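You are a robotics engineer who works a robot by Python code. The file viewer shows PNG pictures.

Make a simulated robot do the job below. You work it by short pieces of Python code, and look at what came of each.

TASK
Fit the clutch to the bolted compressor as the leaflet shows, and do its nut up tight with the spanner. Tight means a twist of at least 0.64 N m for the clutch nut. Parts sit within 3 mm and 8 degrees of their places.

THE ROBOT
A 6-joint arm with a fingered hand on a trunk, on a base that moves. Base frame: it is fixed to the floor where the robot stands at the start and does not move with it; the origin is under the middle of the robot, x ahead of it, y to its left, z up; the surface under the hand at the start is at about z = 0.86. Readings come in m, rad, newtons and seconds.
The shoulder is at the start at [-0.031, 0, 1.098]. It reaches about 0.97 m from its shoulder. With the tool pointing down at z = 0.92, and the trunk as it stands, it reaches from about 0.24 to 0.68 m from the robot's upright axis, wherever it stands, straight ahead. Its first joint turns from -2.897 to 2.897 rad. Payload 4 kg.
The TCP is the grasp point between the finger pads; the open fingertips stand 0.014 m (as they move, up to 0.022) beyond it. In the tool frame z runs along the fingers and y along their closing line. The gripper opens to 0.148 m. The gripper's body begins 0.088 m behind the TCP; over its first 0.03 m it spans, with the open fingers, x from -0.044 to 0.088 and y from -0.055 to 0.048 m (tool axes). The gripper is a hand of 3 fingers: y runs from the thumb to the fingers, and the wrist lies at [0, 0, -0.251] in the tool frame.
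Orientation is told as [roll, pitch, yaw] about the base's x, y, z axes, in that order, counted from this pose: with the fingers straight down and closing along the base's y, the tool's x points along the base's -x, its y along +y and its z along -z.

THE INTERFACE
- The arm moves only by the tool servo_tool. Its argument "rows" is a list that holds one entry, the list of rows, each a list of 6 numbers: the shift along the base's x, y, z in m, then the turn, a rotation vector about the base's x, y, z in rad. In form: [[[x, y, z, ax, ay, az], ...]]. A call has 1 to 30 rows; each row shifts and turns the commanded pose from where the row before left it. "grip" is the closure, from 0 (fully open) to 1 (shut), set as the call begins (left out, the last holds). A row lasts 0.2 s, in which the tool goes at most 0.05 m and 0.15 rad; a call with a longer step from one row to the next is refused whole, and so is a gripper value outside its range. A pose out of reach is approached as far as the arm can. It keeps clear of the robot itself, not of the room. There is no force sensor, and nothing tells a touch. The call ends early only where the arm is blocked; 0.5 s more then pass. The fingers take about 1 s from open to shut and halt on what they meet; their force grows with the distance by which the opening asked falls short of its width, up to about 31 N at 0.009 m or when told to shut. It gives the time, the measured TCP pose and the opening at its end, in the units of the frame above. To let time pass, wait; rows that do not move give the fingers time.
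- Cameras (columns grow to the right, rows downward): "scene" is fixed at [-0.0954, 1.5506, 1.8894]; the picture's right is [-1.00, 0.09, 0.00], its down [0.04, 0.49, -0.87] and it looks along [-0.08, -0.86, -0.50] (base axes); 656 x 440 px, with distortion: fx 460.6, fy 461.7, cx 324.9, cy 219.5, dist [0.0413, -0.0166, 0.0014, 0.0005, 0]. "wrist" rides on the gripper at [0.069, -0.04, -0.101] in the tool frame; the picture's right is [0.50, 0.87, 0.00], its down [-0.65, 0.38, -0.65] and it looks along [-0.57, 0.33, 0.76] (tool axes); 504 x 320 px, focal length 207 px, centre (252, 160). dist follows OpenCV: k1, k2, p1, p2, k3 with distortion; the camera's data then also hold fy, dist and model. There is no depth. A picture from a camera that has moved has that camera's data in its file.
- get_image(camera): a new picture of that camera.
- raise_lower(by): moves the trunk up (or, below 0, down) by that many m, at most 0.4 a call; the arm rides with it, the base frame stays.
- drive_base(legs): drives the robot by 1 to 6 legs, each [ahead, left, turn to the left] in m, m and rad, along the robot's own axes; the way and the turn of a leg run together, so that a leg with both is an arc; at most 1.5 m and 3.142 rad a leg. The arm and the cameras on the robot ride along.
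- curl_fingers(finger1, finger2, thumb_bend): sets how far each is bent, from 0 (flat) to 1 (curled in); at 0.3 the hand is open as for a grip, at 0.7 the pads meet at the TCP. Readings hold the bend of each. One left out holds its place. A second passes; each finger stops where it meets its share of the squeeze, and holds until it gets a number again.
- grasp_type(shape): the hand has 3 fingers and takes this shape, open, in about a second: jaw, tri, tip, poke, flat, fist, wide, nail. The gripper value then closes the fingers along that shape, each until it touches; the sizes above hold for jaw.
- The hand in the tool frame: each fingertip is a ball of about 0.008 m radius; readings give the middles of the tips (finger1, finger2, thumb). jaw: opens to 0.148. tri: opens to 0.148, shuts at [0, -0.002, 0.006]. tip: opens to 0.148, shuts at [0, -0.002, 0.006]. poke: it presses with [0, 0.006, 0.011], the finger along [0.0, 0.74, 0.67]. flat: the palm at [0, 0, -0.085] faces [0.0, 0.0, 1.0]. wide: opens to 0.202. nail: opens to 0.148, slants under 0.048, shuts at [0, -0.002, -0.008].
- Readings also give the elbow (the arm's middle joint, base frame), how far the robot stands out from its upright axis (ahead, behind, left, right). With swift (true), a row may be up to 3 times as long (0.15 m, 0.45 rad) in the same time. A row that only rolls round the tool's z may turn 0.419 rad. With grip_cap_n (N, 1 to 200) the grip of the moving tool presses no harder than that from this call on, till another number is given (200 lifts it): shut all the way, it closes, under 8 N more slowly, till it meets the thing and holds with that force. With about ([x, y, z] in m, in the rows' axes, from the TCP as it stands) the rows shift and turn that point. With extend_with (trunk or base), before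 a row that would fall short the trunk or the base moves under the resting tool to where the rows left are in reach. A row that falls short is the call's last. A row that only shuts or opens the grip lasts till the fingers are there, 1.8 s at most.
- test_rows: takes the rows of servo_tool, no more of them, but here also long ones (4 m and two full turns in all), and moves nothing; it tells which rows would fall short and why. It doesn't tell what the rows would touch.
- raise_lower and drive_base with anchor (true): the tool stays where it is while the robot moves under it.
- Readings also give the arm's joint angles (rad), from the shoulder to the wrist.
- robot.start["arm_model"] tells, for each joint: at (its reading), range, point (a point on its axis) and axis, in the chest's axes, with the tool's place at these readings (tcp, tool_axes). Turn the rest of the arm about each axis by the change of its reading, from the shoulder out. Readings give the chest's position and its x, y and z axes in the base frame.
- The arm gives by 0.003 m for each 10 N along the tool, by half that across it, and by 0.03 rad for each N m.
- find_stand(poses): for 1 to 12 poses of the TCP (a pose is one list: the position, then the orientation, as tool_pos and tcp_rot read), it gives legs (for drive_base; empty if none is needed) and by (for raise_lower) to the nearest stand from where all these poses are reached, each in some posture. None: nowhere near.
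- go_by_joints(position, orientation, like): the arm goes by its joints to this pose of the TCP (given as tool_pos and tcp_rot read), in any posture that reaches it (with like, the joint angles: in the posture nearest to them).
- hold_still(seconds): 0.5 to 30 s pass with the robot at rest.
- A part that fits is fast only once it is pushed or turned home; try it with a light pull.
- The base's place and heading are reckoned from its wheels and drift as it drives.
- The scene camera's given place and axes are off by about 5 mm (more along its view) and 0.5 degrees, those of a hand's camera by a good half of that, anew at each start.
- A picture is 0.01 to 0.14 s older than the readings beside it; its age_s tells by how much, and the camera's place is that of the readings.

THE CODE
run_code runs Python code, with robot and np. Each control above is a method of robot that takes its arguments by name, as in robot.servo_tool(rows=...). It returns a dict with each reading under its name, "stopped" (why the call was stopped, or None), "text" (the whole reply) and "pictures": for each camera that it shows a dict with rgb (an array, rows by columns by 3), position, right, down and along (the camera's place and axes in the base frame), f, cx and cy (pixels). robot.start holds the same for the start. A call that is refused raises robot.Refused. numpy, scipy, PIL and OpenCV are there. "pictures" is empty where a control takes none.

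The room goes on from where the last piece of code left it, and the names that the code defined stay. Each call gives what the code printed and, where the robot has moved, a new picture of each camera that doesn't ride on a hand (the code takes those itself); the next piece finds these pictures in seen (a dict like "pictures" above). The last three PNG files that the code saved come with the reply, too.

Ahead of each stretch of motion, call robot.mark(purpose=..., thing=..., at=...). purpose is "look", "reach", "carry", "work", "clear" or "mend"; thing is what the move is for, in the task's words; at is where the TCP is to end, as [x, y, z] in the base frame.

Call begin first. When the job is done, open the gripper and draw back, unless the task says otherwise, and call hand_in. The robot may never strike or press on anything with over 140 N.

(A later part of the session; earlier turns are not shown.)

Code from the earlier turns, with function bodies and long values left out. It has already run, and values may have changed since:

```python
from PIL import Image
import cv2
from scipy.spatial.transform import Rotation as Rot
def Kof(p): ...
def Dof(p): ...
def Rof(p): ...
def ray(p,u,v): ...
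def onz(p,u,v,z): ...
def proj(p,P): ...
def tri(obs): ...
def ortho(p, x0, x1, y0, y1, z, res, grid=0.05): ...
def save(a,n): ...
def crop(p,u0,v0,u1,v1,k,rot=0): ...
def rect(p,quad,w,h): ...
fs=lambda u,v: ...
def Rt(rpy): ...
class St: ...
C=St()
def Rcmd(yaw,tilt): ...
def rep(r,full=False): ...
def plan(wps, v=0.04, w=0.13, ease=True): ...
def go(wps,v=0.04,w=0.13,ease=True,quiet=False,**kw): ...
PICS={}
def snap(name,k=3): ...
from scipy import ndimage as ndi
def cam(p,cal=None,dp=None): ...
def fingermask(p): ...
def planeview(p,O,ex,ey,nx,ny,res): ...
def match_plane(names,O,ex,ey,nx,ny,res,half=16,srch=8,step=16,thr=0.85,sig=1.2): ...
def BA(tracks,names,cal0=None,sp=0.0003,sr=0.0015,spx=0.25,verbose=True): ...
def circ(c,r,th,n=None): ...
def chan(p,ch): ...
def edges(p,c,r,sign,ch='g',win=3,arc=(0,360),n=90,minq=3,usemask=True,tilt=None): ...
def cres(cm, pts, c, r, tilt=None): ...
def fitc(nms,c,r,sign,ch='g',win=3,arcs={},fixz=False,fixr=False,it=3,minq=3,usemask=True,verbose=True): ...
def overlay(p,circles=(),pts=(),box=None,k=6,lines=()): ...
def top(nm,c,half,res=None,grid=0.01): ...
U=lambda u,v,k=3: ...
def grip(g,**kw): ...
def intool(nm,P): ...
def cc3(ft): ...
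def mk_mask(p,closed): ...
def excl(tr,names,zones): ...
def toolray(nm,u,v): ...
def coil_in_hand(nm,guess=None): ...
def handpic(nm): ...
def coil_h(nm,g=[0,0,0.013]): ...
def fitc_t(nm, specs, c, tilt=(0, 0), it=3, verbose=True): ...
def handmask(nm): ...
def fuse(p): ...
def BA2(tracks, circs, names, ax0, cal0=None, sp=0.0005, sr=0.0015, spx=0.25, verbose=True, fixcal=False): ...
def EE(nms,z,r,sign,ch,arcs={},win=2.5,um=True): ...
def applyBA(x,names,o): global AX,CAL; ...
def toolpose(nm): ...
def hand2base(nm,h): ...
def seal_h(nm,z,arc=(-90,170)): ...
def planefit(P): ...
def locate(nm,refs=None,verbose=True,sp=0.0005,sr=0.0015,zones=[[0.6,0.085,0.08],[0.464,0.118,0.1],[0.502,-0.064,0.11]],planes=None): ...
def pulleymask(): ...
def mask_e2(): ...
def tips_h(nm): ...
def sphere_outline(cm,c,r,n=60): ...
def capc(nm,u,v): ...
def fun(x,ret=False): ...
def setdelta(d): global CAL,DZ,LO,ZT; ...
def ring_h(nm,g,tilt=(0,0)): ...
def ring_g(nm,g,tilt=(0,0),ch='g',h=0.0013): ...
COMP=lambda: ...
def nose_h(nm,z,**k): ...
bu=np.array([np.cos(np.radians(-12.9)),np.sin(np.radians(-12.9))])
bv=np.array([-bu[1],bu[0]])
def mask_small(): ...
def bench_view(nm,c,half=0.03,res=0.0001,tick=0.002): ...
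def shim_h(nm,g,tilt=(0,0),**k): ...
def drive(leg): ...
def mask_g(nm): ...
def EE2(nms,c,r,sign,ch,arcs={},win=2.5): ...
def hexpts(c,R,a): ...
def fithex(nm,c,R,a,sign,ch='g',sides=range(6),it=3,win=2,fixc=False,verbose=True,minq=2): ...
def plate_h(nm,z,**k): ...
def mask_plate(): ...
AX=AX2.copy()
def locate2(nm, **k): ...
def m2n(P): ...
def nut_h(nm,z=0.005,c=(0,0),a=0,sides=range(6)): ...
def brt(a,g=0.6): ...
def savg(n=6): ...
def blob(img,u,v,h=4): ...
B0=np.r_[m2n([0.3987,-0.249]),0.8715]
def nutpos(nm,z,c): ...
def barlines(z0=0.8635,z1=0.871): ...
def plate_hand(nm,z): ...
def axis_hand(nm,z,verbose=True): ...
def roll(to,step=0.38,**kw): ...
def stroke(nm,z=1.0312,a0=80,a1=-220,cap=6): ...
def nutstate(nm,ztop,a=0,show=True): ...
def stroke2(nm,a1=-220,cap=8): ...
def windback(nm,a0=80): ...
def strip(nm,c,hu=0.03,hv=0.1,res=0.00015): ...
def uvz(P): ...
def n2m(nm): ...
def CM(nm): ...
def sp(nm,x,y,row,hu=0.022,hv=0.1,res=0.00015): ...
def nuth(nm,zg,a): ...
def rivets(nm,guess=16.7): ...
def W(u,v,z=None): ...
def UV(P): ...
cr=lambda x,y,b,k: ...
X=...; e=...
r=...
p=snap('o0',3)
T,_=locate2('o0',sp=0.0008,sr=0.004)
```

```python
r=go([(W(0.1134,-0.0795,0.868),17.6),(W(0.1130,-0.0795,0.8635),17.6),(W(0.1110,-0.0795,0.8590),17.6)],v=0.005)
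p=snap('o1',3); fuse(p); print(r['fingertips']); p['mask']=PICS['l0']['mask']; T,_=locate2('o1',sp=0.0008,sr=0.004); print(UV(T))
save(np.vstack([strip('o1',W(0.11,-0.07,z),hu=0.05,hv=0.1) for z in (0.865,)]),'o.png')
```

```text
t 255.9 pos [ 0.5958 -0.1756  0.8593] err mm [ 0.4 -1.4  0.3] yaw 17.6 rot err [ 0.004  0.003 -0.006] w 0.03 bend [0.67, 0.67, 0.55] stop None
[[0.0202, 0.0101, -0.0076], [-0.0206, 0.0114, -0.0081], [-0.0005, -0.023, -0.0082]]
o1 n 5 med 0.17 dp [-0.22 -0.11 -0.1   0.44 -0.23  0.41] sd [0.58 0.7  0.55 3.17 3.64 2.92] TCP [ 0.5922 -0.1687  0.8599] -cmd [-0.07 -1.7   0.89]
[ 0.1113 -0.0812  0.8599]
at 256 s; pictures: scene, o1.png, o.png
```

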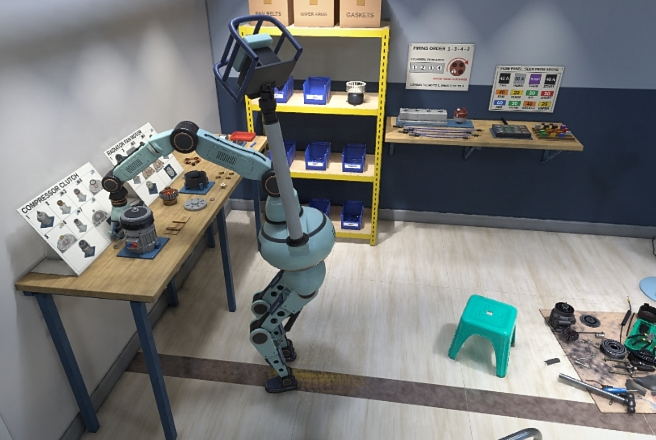

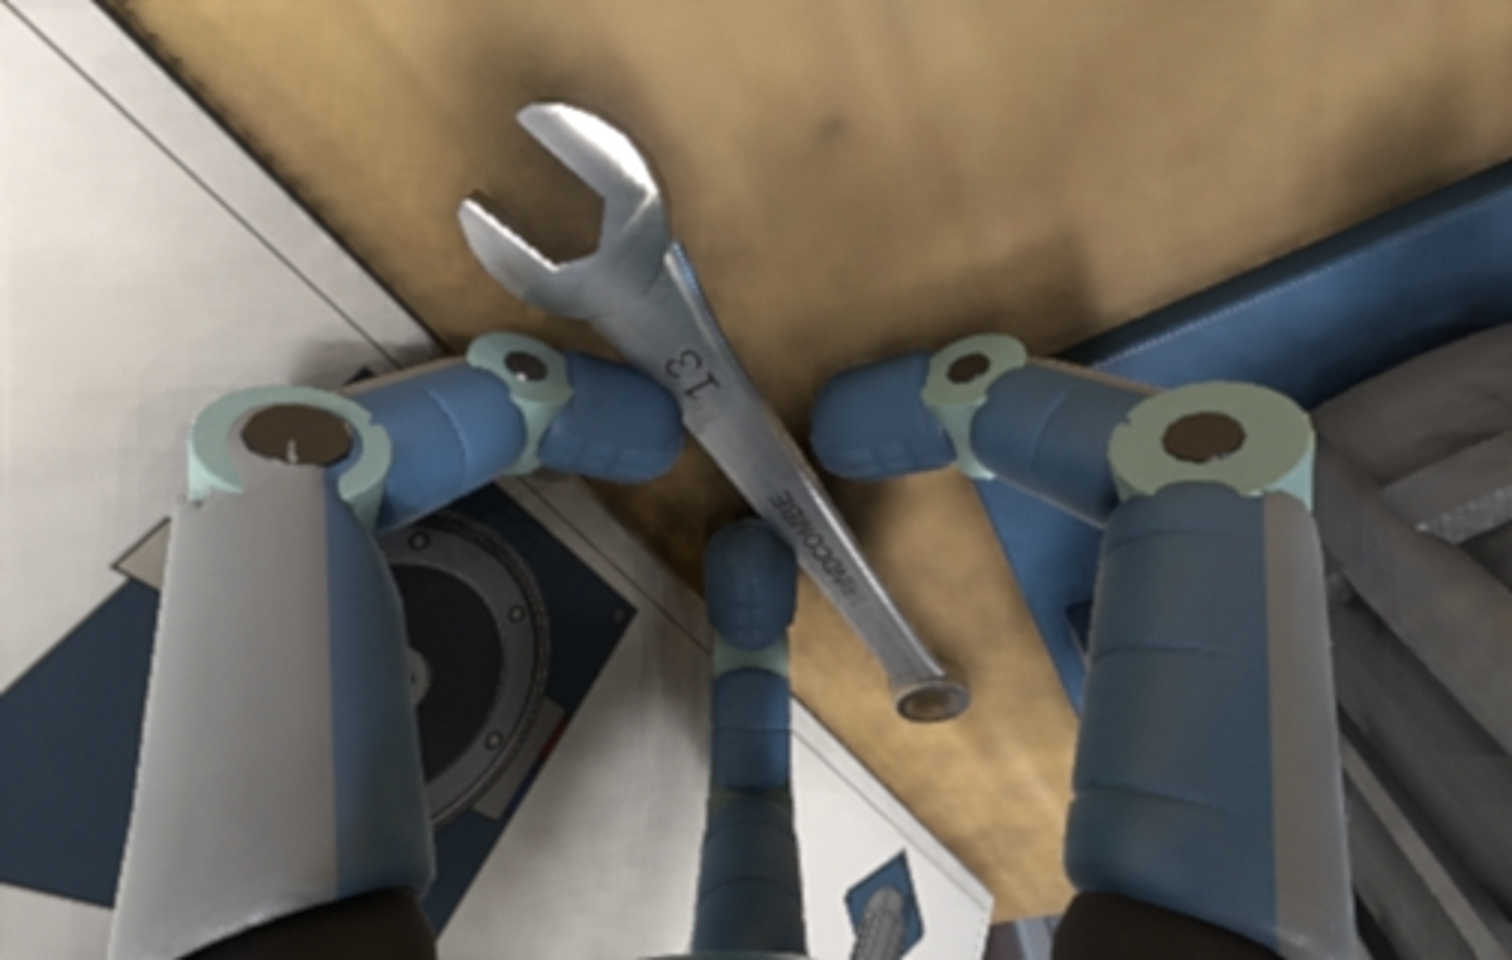

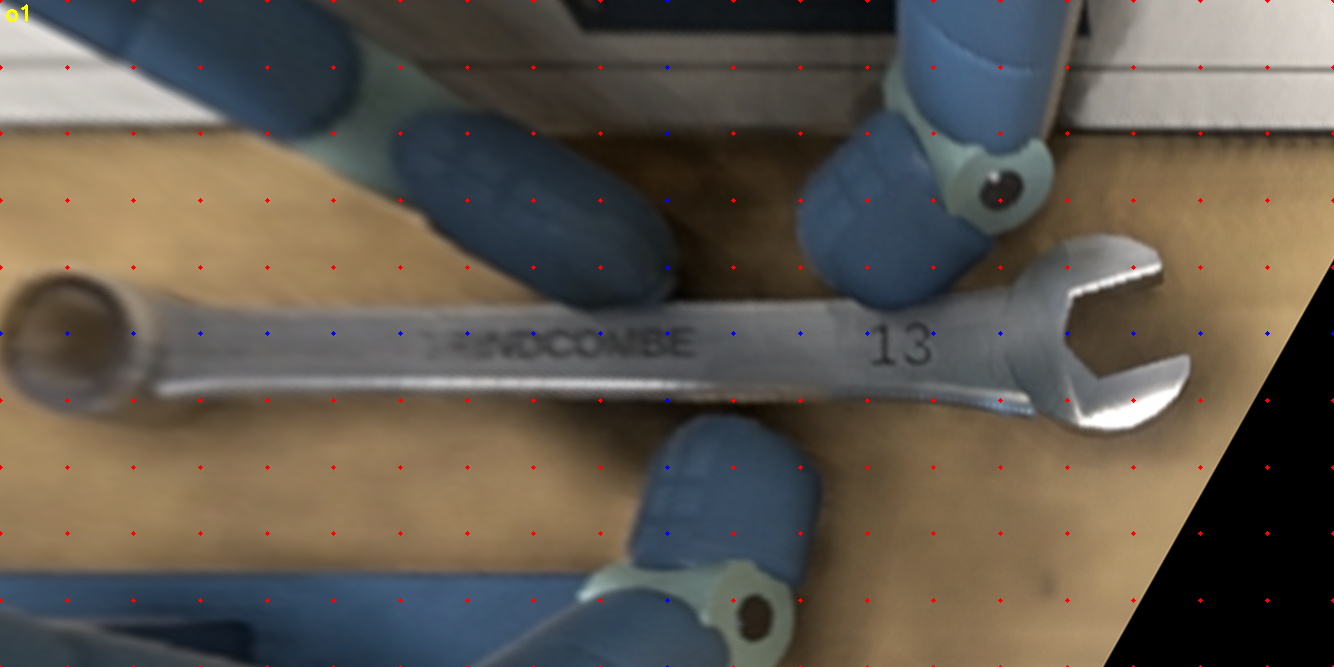

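```python
r=grip(1.0,grip_cap_n=10)
r=robot.hold_still(seconds=0.5); rep(r); print(r['fingertips'])
p=snap('o2',3); fuse(p)
robot.mark(purpose='carry',thing='spanner',at=[0.505,-0.07,1.04])
r=go([(W(0.1110,-0.0795,0.8670),17.6)],v=0.003)
p=snap('o3',3); fuse(p); print(r['fingertips'])
```

```text
t 256.8 pos [ 0.5961 -0.1757  0.8597] err mm [ 0.7 -1.5  0.7] yaw 17.6 rot err [ 0.005  0.001 -0.006] w 0.015 bend [0.69, 0.72, 0.6] stop None
[[0.0172, 0.0092, -0.0079], [-0.0121, 0.0069, -0.008], [0.0, -0.0161, -0.008]]
t 257.3 pos [ 0.5966 -0.1749  0.8607] err mm [ 1.2 -0.7  1.7] yaw 17.6 rot err [ 0.005  0.001 -0.006] w 0.0061 bend [0.68, 0.74, 0.63] stop None
[[0.0177, 0.0097, -0.0068], [-0.0084, 0.0025, -0.0065], [0.0, -0.0081, -0.0064]]
t 258.8 pos [ 0.5944 -0.1749  0.8671] err mm [-1.  -0.7  0.1] yaw 17.6 rot err [ 0.003  0.001 -0.006] w 0.004 bend [0.69, 0.75, 0.64] stop None
[[0.0169, 0.0099, -0.0076], [-0.0063, 0.0029, -0.0066], [0.0004, -0.0076, -0.0083]]
at 259 s; pictures: scene, o2.png, o3.png
```

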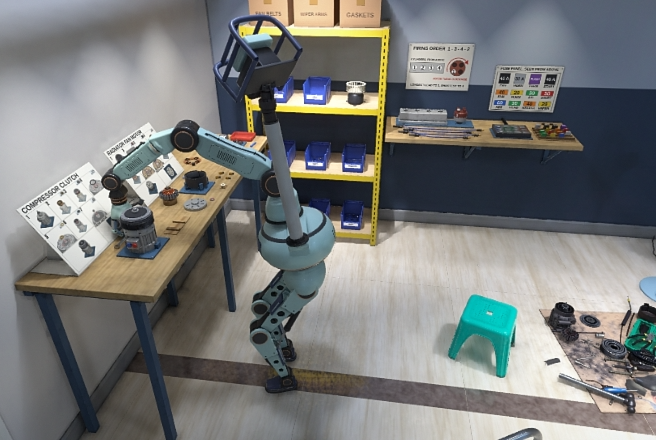

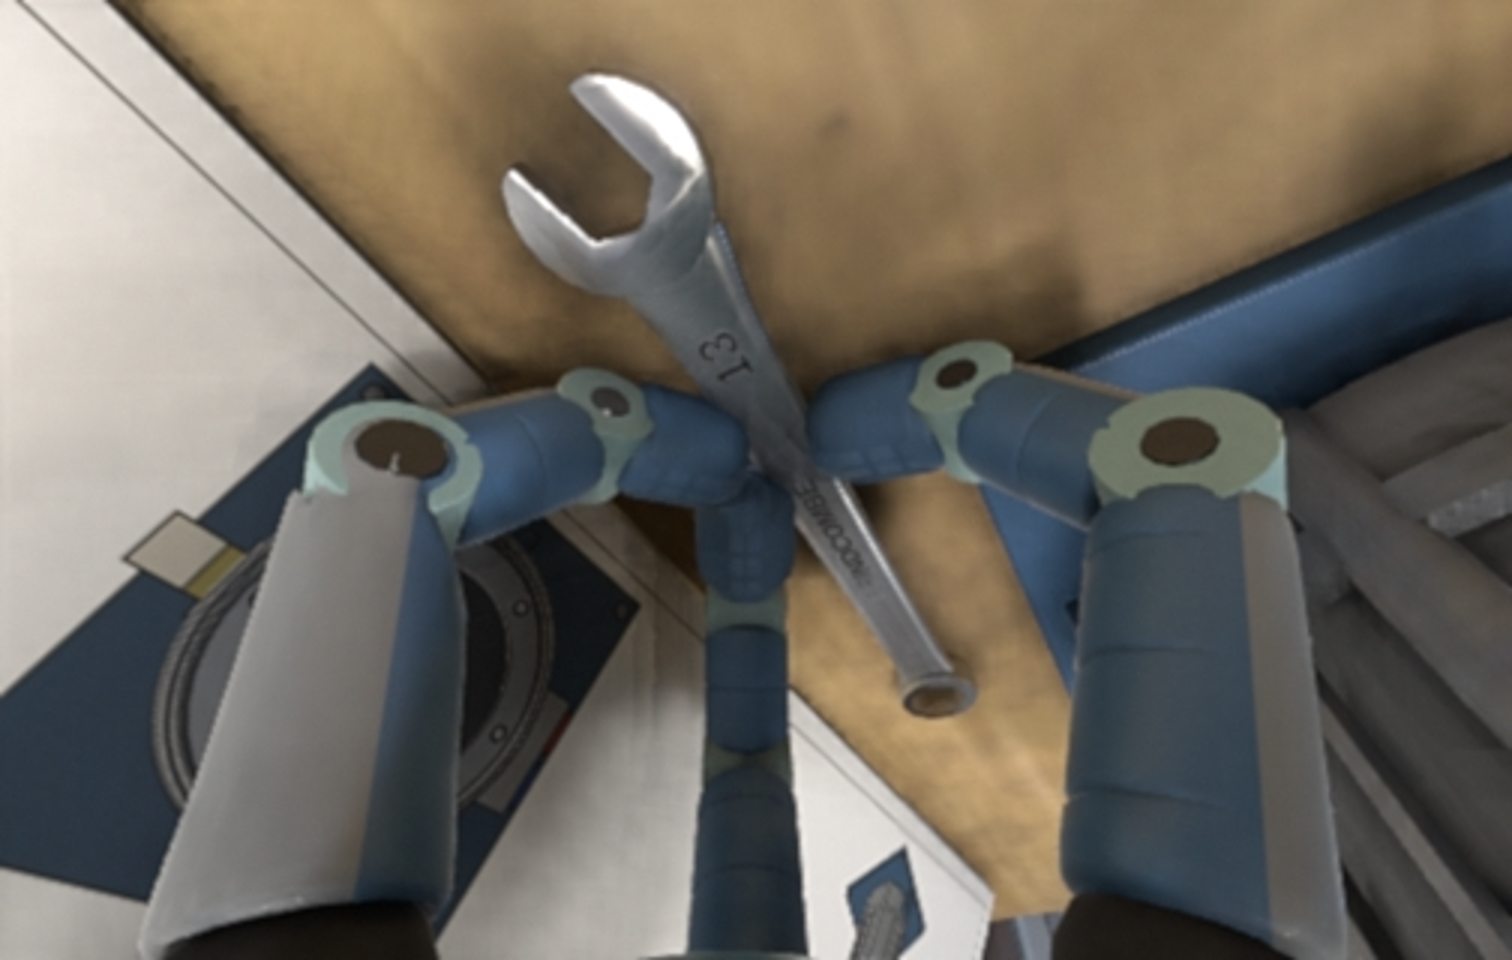

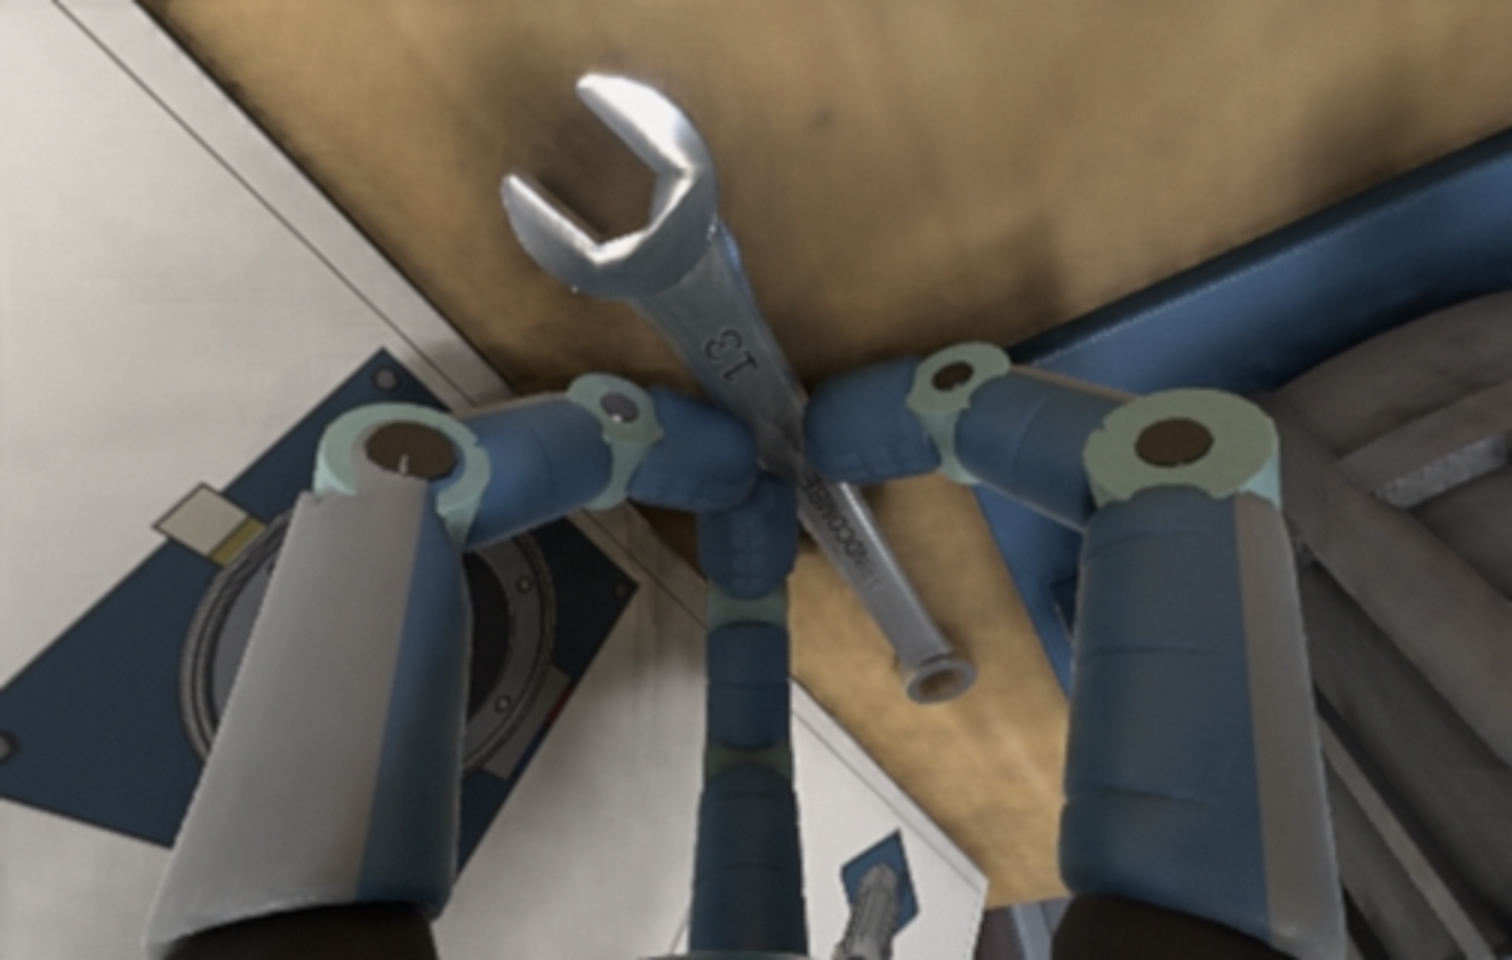

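```python
robot.mark(purpose='mend',thing='spanner',at=W(0.1025,-0.1228,0.861).tolist())
r=go([(W(0.1095,-0.095,0.8650),14),(W(0.1025,-0.1215,0.8635),5.6),(W(0.1025,-0.1215,0.8605),5.6)],v=0.008,w=0.05)
r=grip(0.82)
p=snap('o4',3); fuse(p); p['mask']=PICS['l0']['mask']; T,_=locate2('o4',sp=0.0008,sr=0.004); print(UV(T))
save(np.vstack([strip('o4',W(0.10,-0.11,z),hu=0.05,hv=0.1) for z in (0.865,)]),'o.png')
```

```text
t 260.7 pos [ 0.5773 -0.2134  0.8632] err mm [-0.3 -0.3  2.7] yaw 5.6 rot err [ 0.004 -0.002  0.003] w 0.0039 bend [0.69, 0.75, 0.64] stop None
t 262.0 pos [ 0.5778 -0.2138  0.8618] err mm [ 0.2 -0.7  1.3] yaw 5.6 rot err [0.002 0.001 0.005] w 0.0272 bend [0.68, 0.68, 0.56] stop None
[[0.0191, 0.0108, -0.0074], [-0.018, 0.0107, -0.0077], [-0.0002, -0.0212, -0.0089]]
o4 n 4 med 0.21 dp [ 0.4   0.06 -0.03 -3.18  0.96  0.86] sd [0.57 0.4  0.44 2.83 3.8  2.76] TCP [ 0.5747 -0.2069  0.8614] -cmd [ 0.28 -0.92  0.85]
[ 0.103  -0.1223  0.8614]
at 262 s; pictures: scene, o4.png, o.png
```

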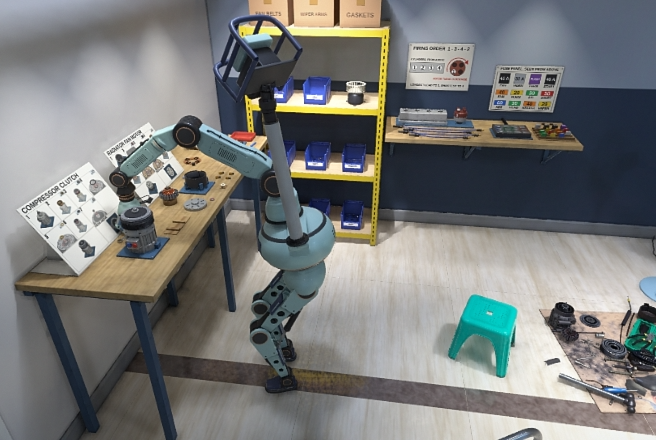

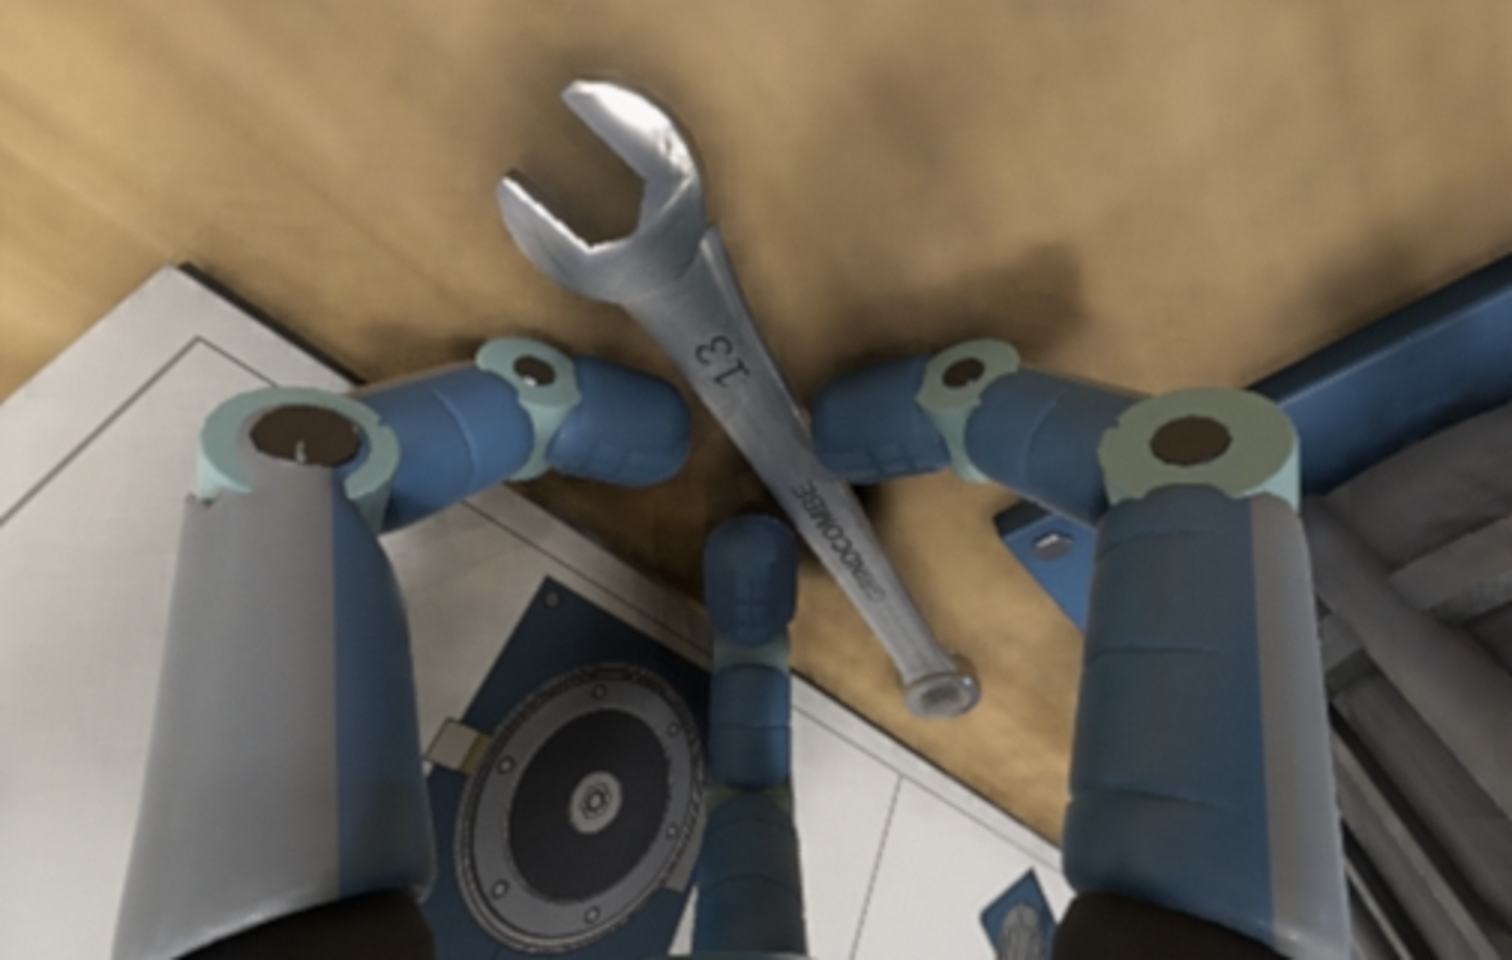

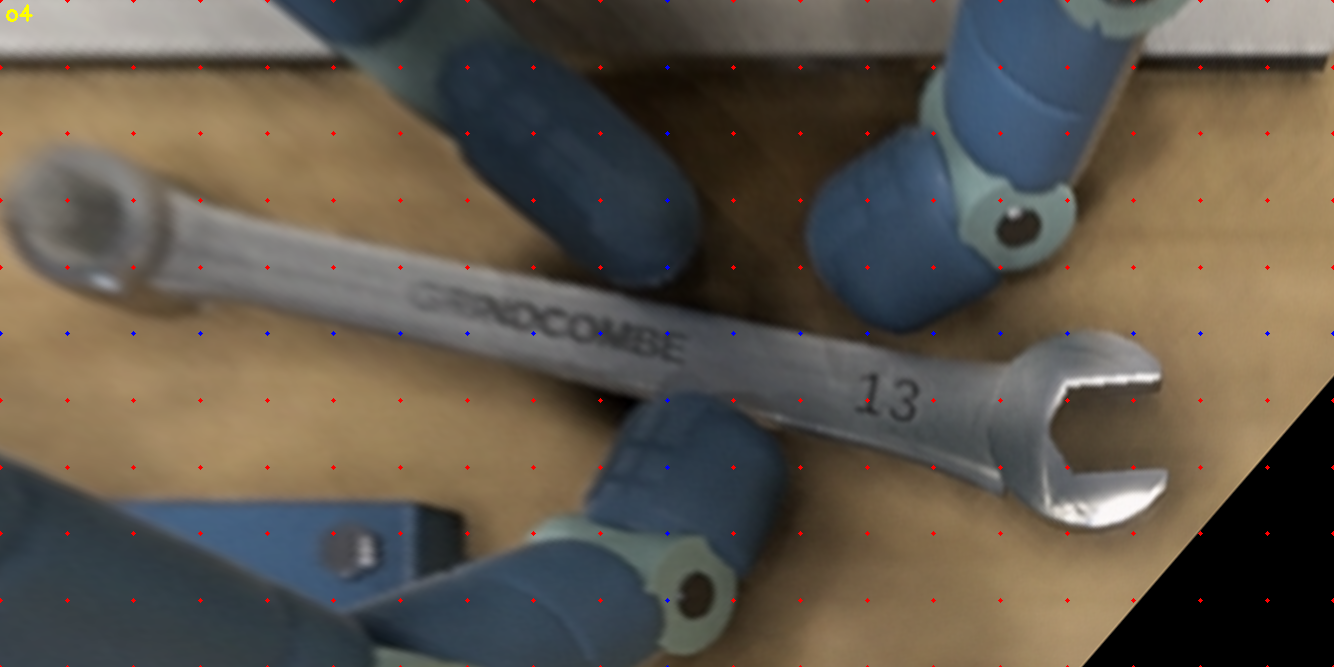

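```python
G=W(0.0915,-0.1057)
r=go([(W(0.1015,-0.1205,0.874),8),(W(0.094,-0.110,0.878),40),(np.r_[G,0.874],64.2),(np.r_[G,0.8595],64.2)],v=0.008,w=0.13,grip=0.785)
p=snap('o5',3); fuse(p); p['mask']=PICS['l0']['mask']; T,_=locate2('o5',sp=0.0008,sr=0.004); print(UV(T), r['fingertips'], r["joints allow a turn about the tool's z of"])
save(np.vstack([strip('o5',W(0.10,-0.11,z),hu=0.05,hv=0.1) for z in (0.865,)]),'o.png')
```

```text
t 265.0 pos [ 0.5713 -0.1957  0.8593] err mm [ 0.8 -0.5 -0.2] yaw 64.2 rot err [-0.002  0.004 -0.001] w 0.0318 bend [0.66, 0.66, 0.55] stop None
o5 n 4 med 0.1 dp [-0.46 -0.14 -0.26 -0.05 -0.59  2.97] sd [0.48 0.69 0.54 3.09 3.86 2.81] TCP [ 0.5684 -0.1894  0.8601] -cmd [ 1.08 -1.27  0.64]
[ 0.0928 -0.1067  0.8601] [[0.0195, 0.0115, -0.0083], [-0.0213, 0.0125, -0.0077], [-0.0002, -0.0235, -0.0074]] [5.76, -0.175]
at 265 s; pictures: scene, o5.png, o.png
```

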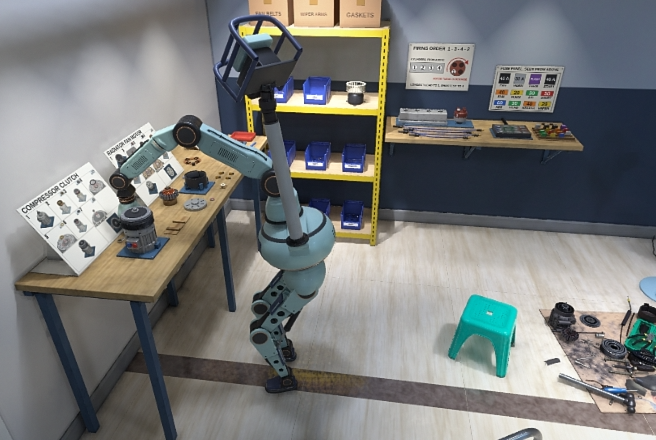

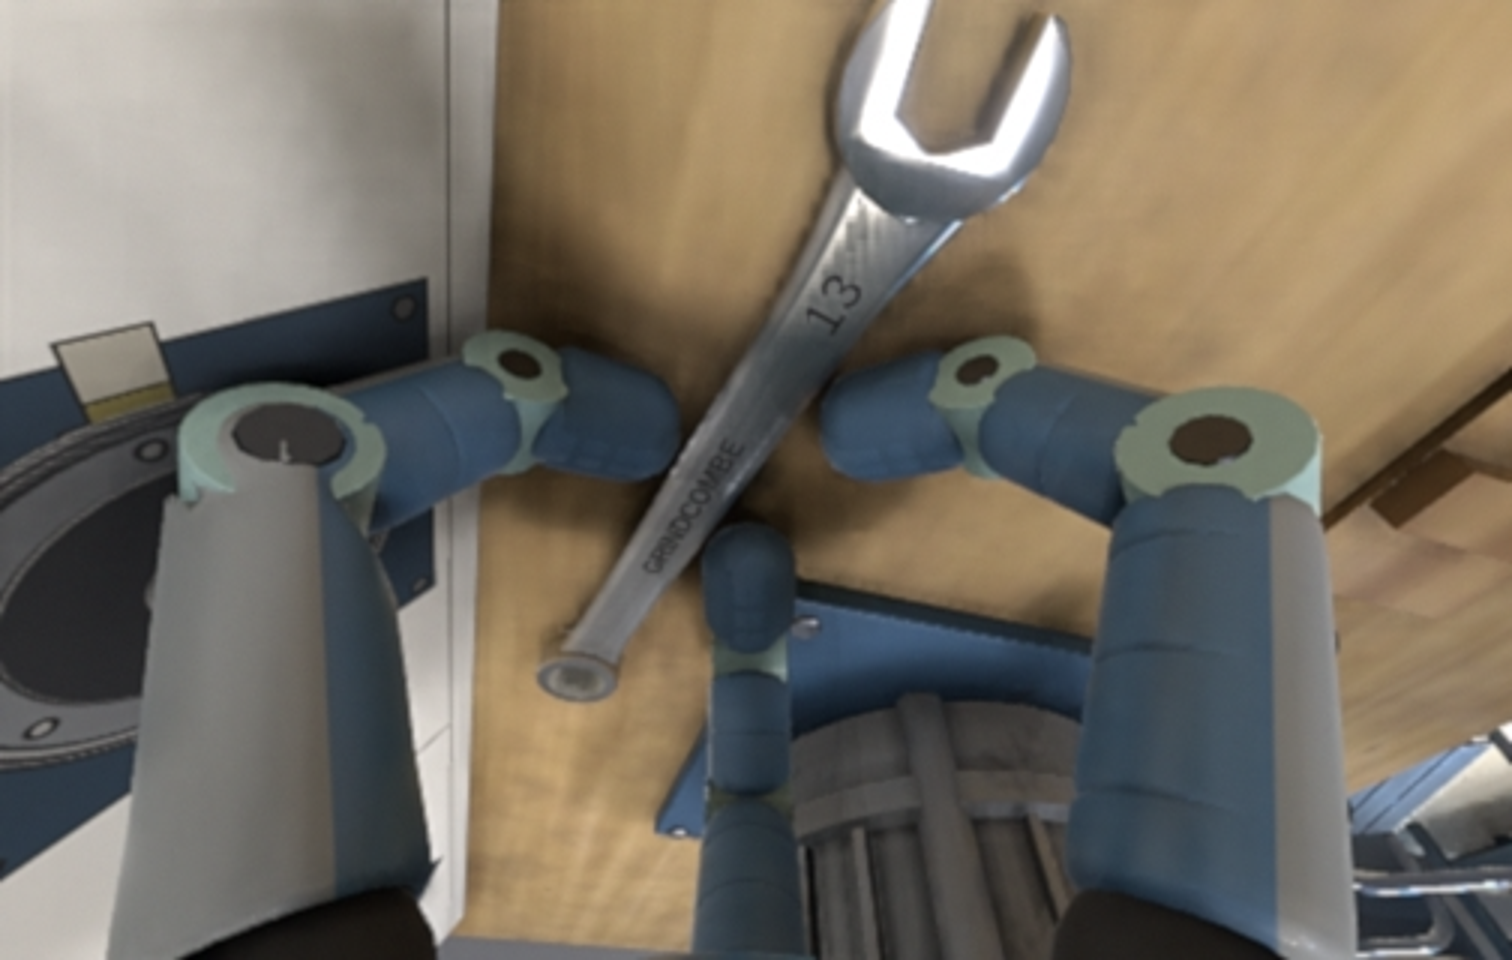

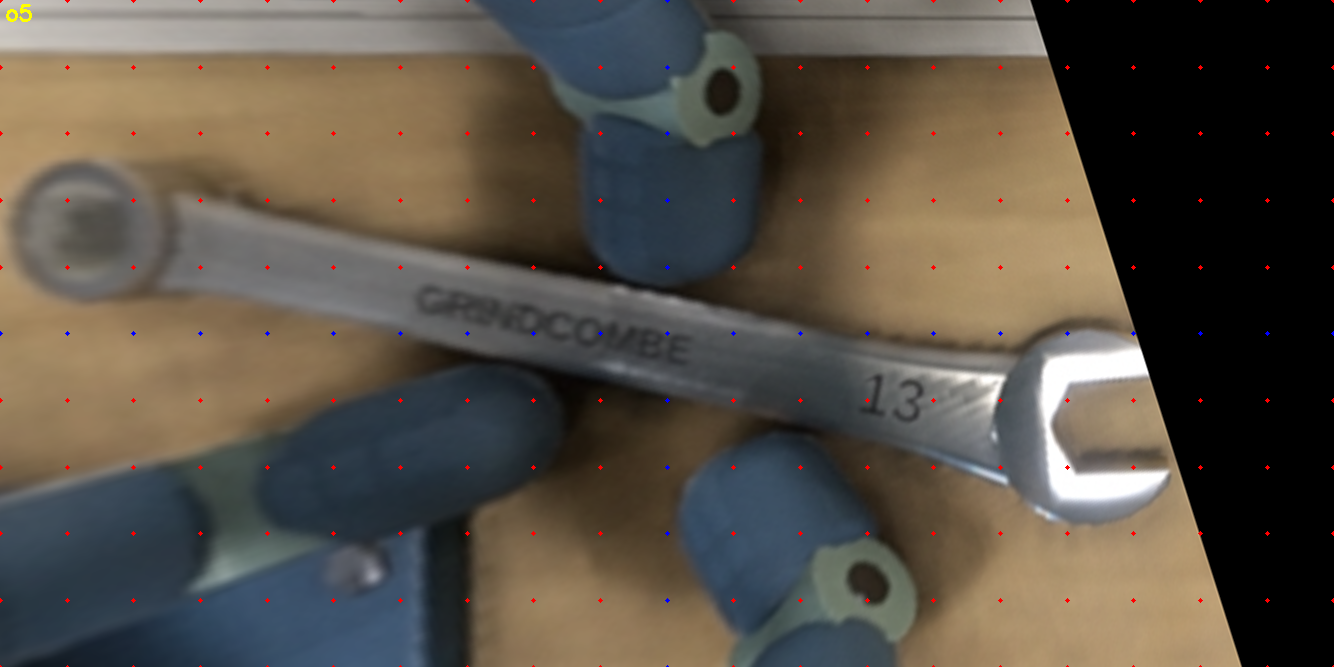

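```python
r=grip(1.0,grip_cap_n=10)
r=robot.hold_still(seconds=0.5); rep(r); print(r['fingertips'])
p=snap('o6',3); fuse(p)
robot.mark(purpose='carry',thing='spanner',at=[0.505,-0.07,1.04])
r=go([(np.r_[G,0.8675],64.2)],v=0.003)
p=snap('o7',3); fuse(p); print(r['fingertips'])
```

```text
t 266.1 pos [ 0.5708 -0.1955  0.8591] err mm [ 0.3 -0.3 -0.4] yaw 64.2 rot err [-0.004  0.005 -0.001] w 0.0165 bend [0.72, 0.72, 0.57] stop None
[[0.0116, 0.0071, -0.009], [-0.0117, 0.0061, -0.0085], [0.0003, -0.02, -0.0076]]
t 266.6 pos [ 0.5696 -0.1955  0.8608] err mm [-0.9 -0.3  1.3] yaw 64.2 rot err [-0.005  0.004 -0.001] w 0.0091 bend [0.74, 0.74, 0.56] stop None
[[0.0054, 0.0038, -0.0073], [-0.0084, 0.0043, -0.0075], [0.0001, -0.021, -0.0079]]
t 267.8 pos [ 0.5706 -0.1957  0.8659] err mm [ 0.1 -0.5 -1.6] yaw 64.2 rot err [-0.004  0.005 -0.001] w 0.0092 bend [0.75, 0.74, 0.56] stop None
[[0.005, 0.0043, -0.0072], [-0.0077, 0.0036, -0.0079], [-0.0001, -0.0191, -0.0079]]
at 268 s; pictures: scene, o6.png, o7.png
```

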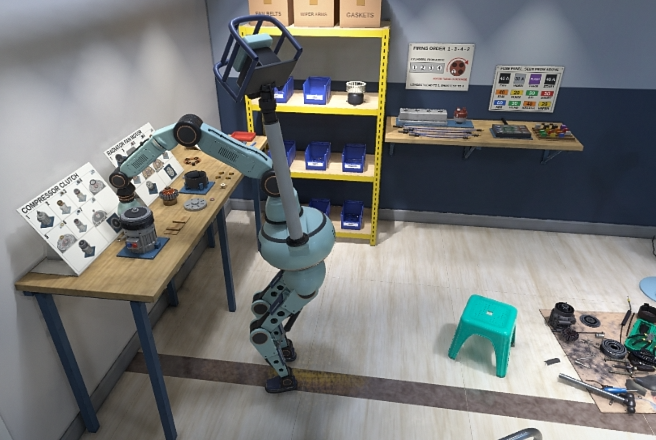

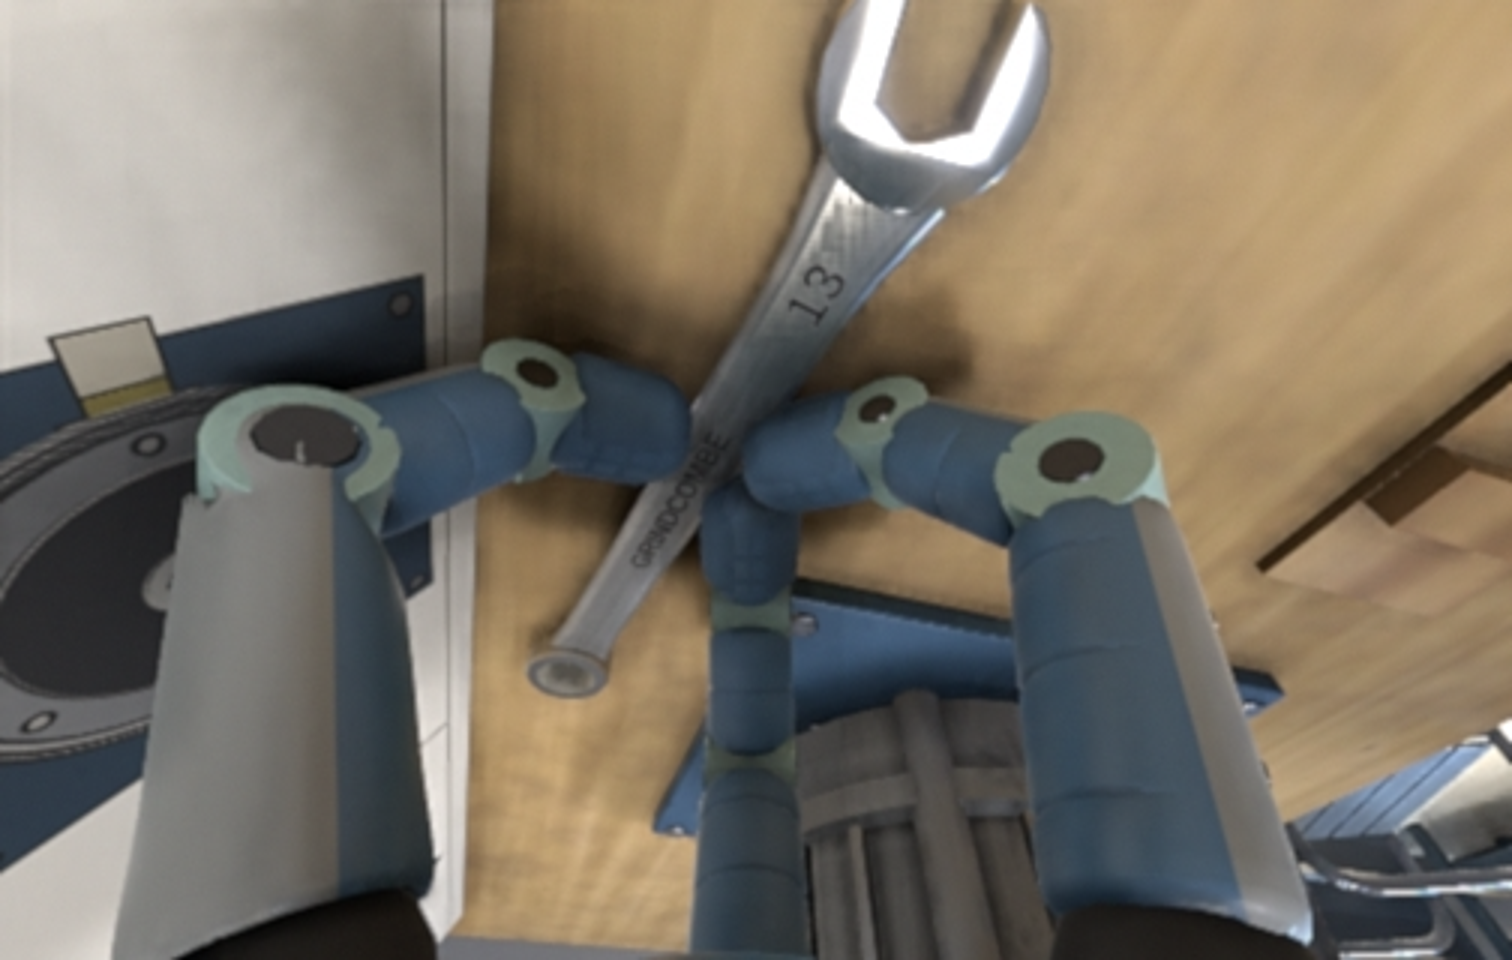

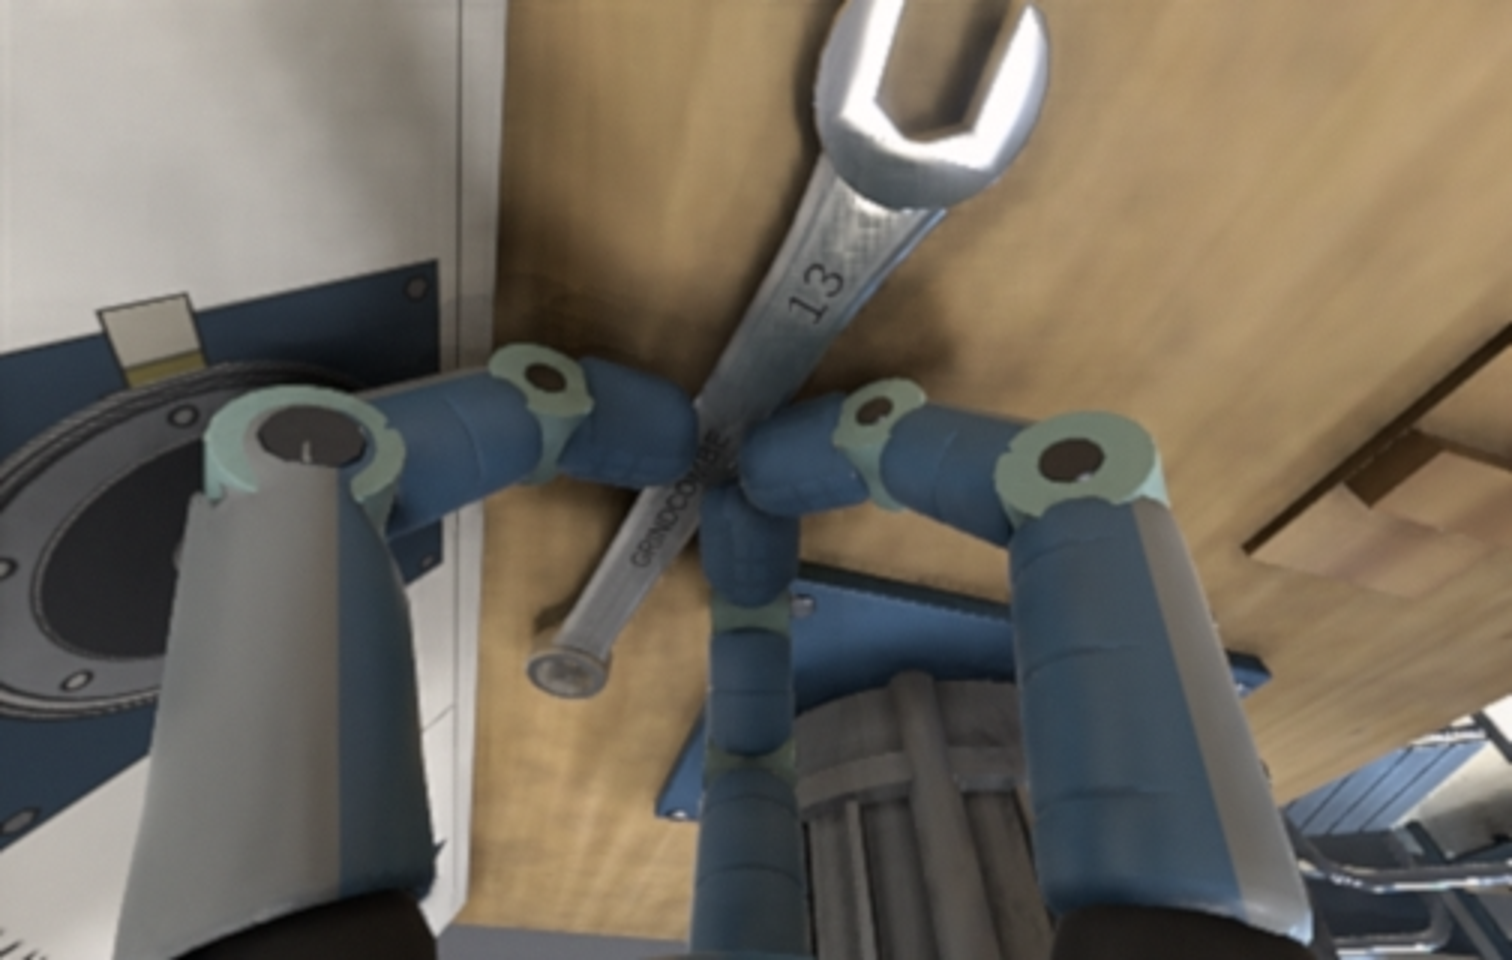

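```python
def hstrip(nm,z,x0=-0.092,x1=0.1,y0=-0.03,y1=0.018,res=0.00014):
    h=handpic(nm); xs=np.arange(x0,x1,res); ys=np.arange(y1,y0,-res); X,Y=np.meshgrid(xs,ys)
    uv=proj(cam(PICS[h]),np.c_[X.ravel(),Y.ravel(),np.full(X.size,z)]).astype(np.float32).reshape(*X.shape,2); o=np.ascontiguousarray(cv2.remap(PICS[nm]['rgb'],uv[...,0],uv[...,1],cv2.INTER_CUBIC))
    for i in range(int(np.ceil(x0*100)),int(x1*100)+1):
        for j in range(int(np.ceil(y0*200)),int(y1*200)+1): cv2.circle(o,(int(round((i*.01-x0)/res)),int(round((y1-j*.005)/res))),2,(255,0,0) if i and j else (0,0,255),-1)
    cv2.putText(o,nm,(5,20),0,0.7,(255,255,0),2); return o
save(np.vstack([hstrip('o5',0.0049),hstrip('o6',0.004),hstrip('o7',0.004)]),'o.png')
print(UV(B0))
```

```text
[-0.0597 -0.2031  0.8715]
at 268 s; pictures: o.png
```

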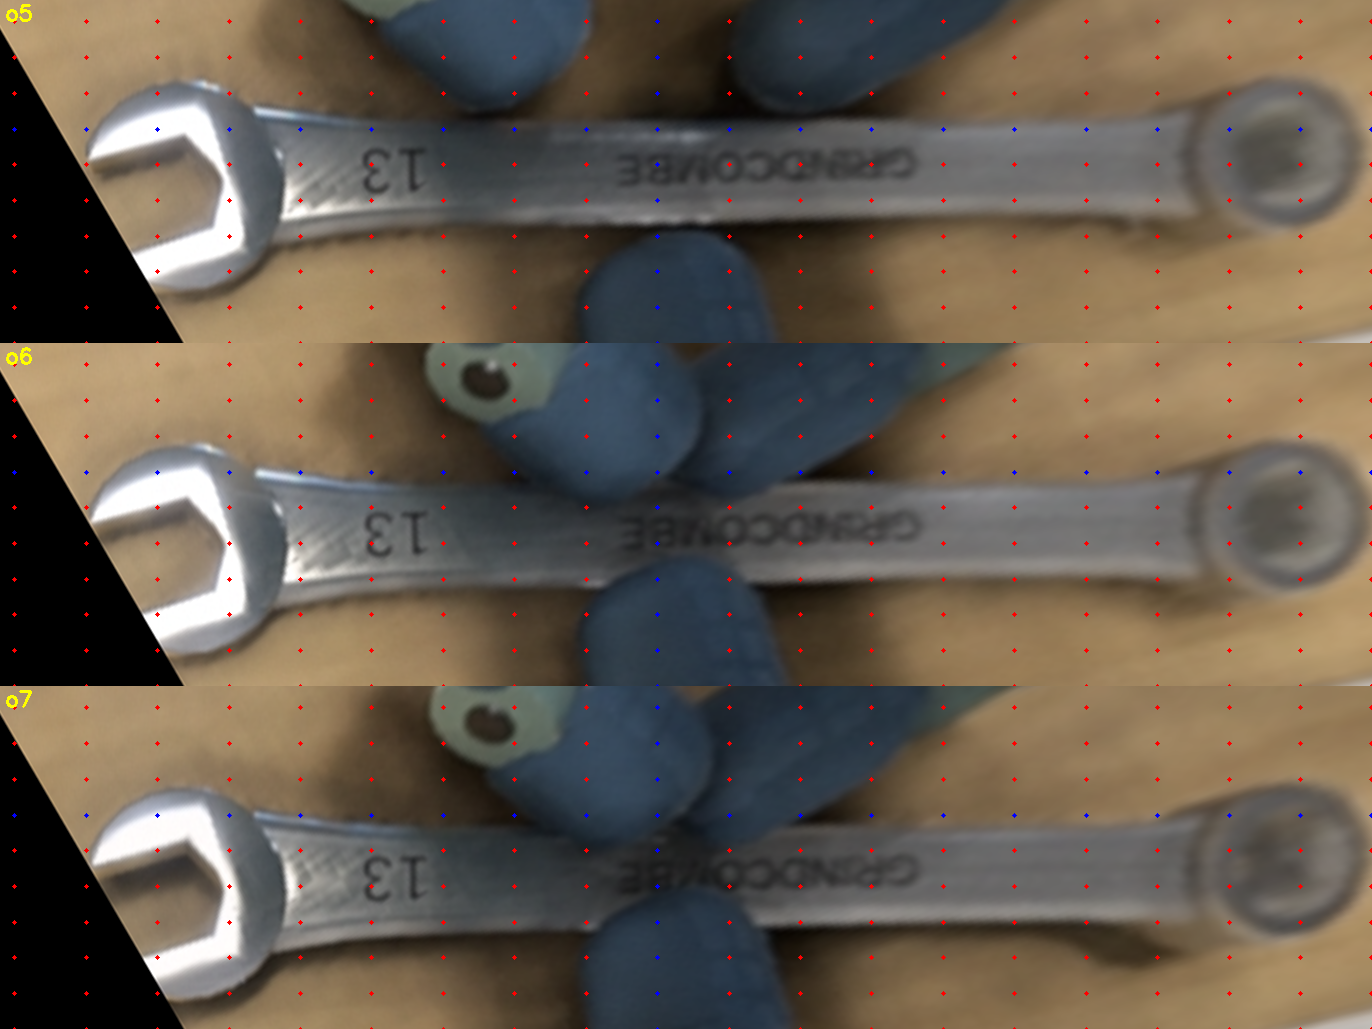

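```python
robot.mark(purpose='carry',thing='spanner',at=W(-0.0625,-0.1953,0.872).tolist())
GB=W(-0.0625,-0.1953)-[0.0003,-0.0012]
r=go([(W(0.088,-0.125,0.878),63),(W(0.07,-0.185,0.884),56),(W(0.02,-0.196,0.885),34),(W(-0.025,-0.196,0.884),8),(np.r_[GB,0.882],-13.4),(np.r_[GB,0.8765],-13.4)],v=0.016,w=0.11)
p=snap('o8',3); fuse(p); p['mask']=PICS['l0']['mask']; T,_=locate2('o8',sp=0.0008,sr=0.004); print(UV(T), r['fingertips'])
save(np.vstack([hstrip('o7',0.004),hstrip('o8',0.004)]),'o.png')
save(brt(overlay(p,[],[],(175,80,340,215),8,lines=barlines()),0.8),'o2.png')
```

```text
t 272.0 pos [ 0.4007 -0.2469  0.8756] err mm [ 0.9 -0.6 -0.9] yaw -13.4 rot err [-0.002  0.001  0.005] w 0.0092 bend [0.75, 0.74, 0.56] stop None
o8 n 11 med 0.21 dp [-0.05 -0.4   0.27 -0.74 -1.59 -0.  ] sd [0.67 0.49 0.57 3.5  2.74 2.67] TCP [ 0.3974 -0.2406  0.8763] -cmd [ 0.69 -1.4  -0.22]
[-0.0621 -0.1954  0.8763] [[0.005, 0.0043, -0.0072], [-0.0077, 0.0036, -0.0079], [-0.0001, -0.0191, -0.0079]]
at 272 s; pictures: scene, o8.png, o.png, o2.png
```

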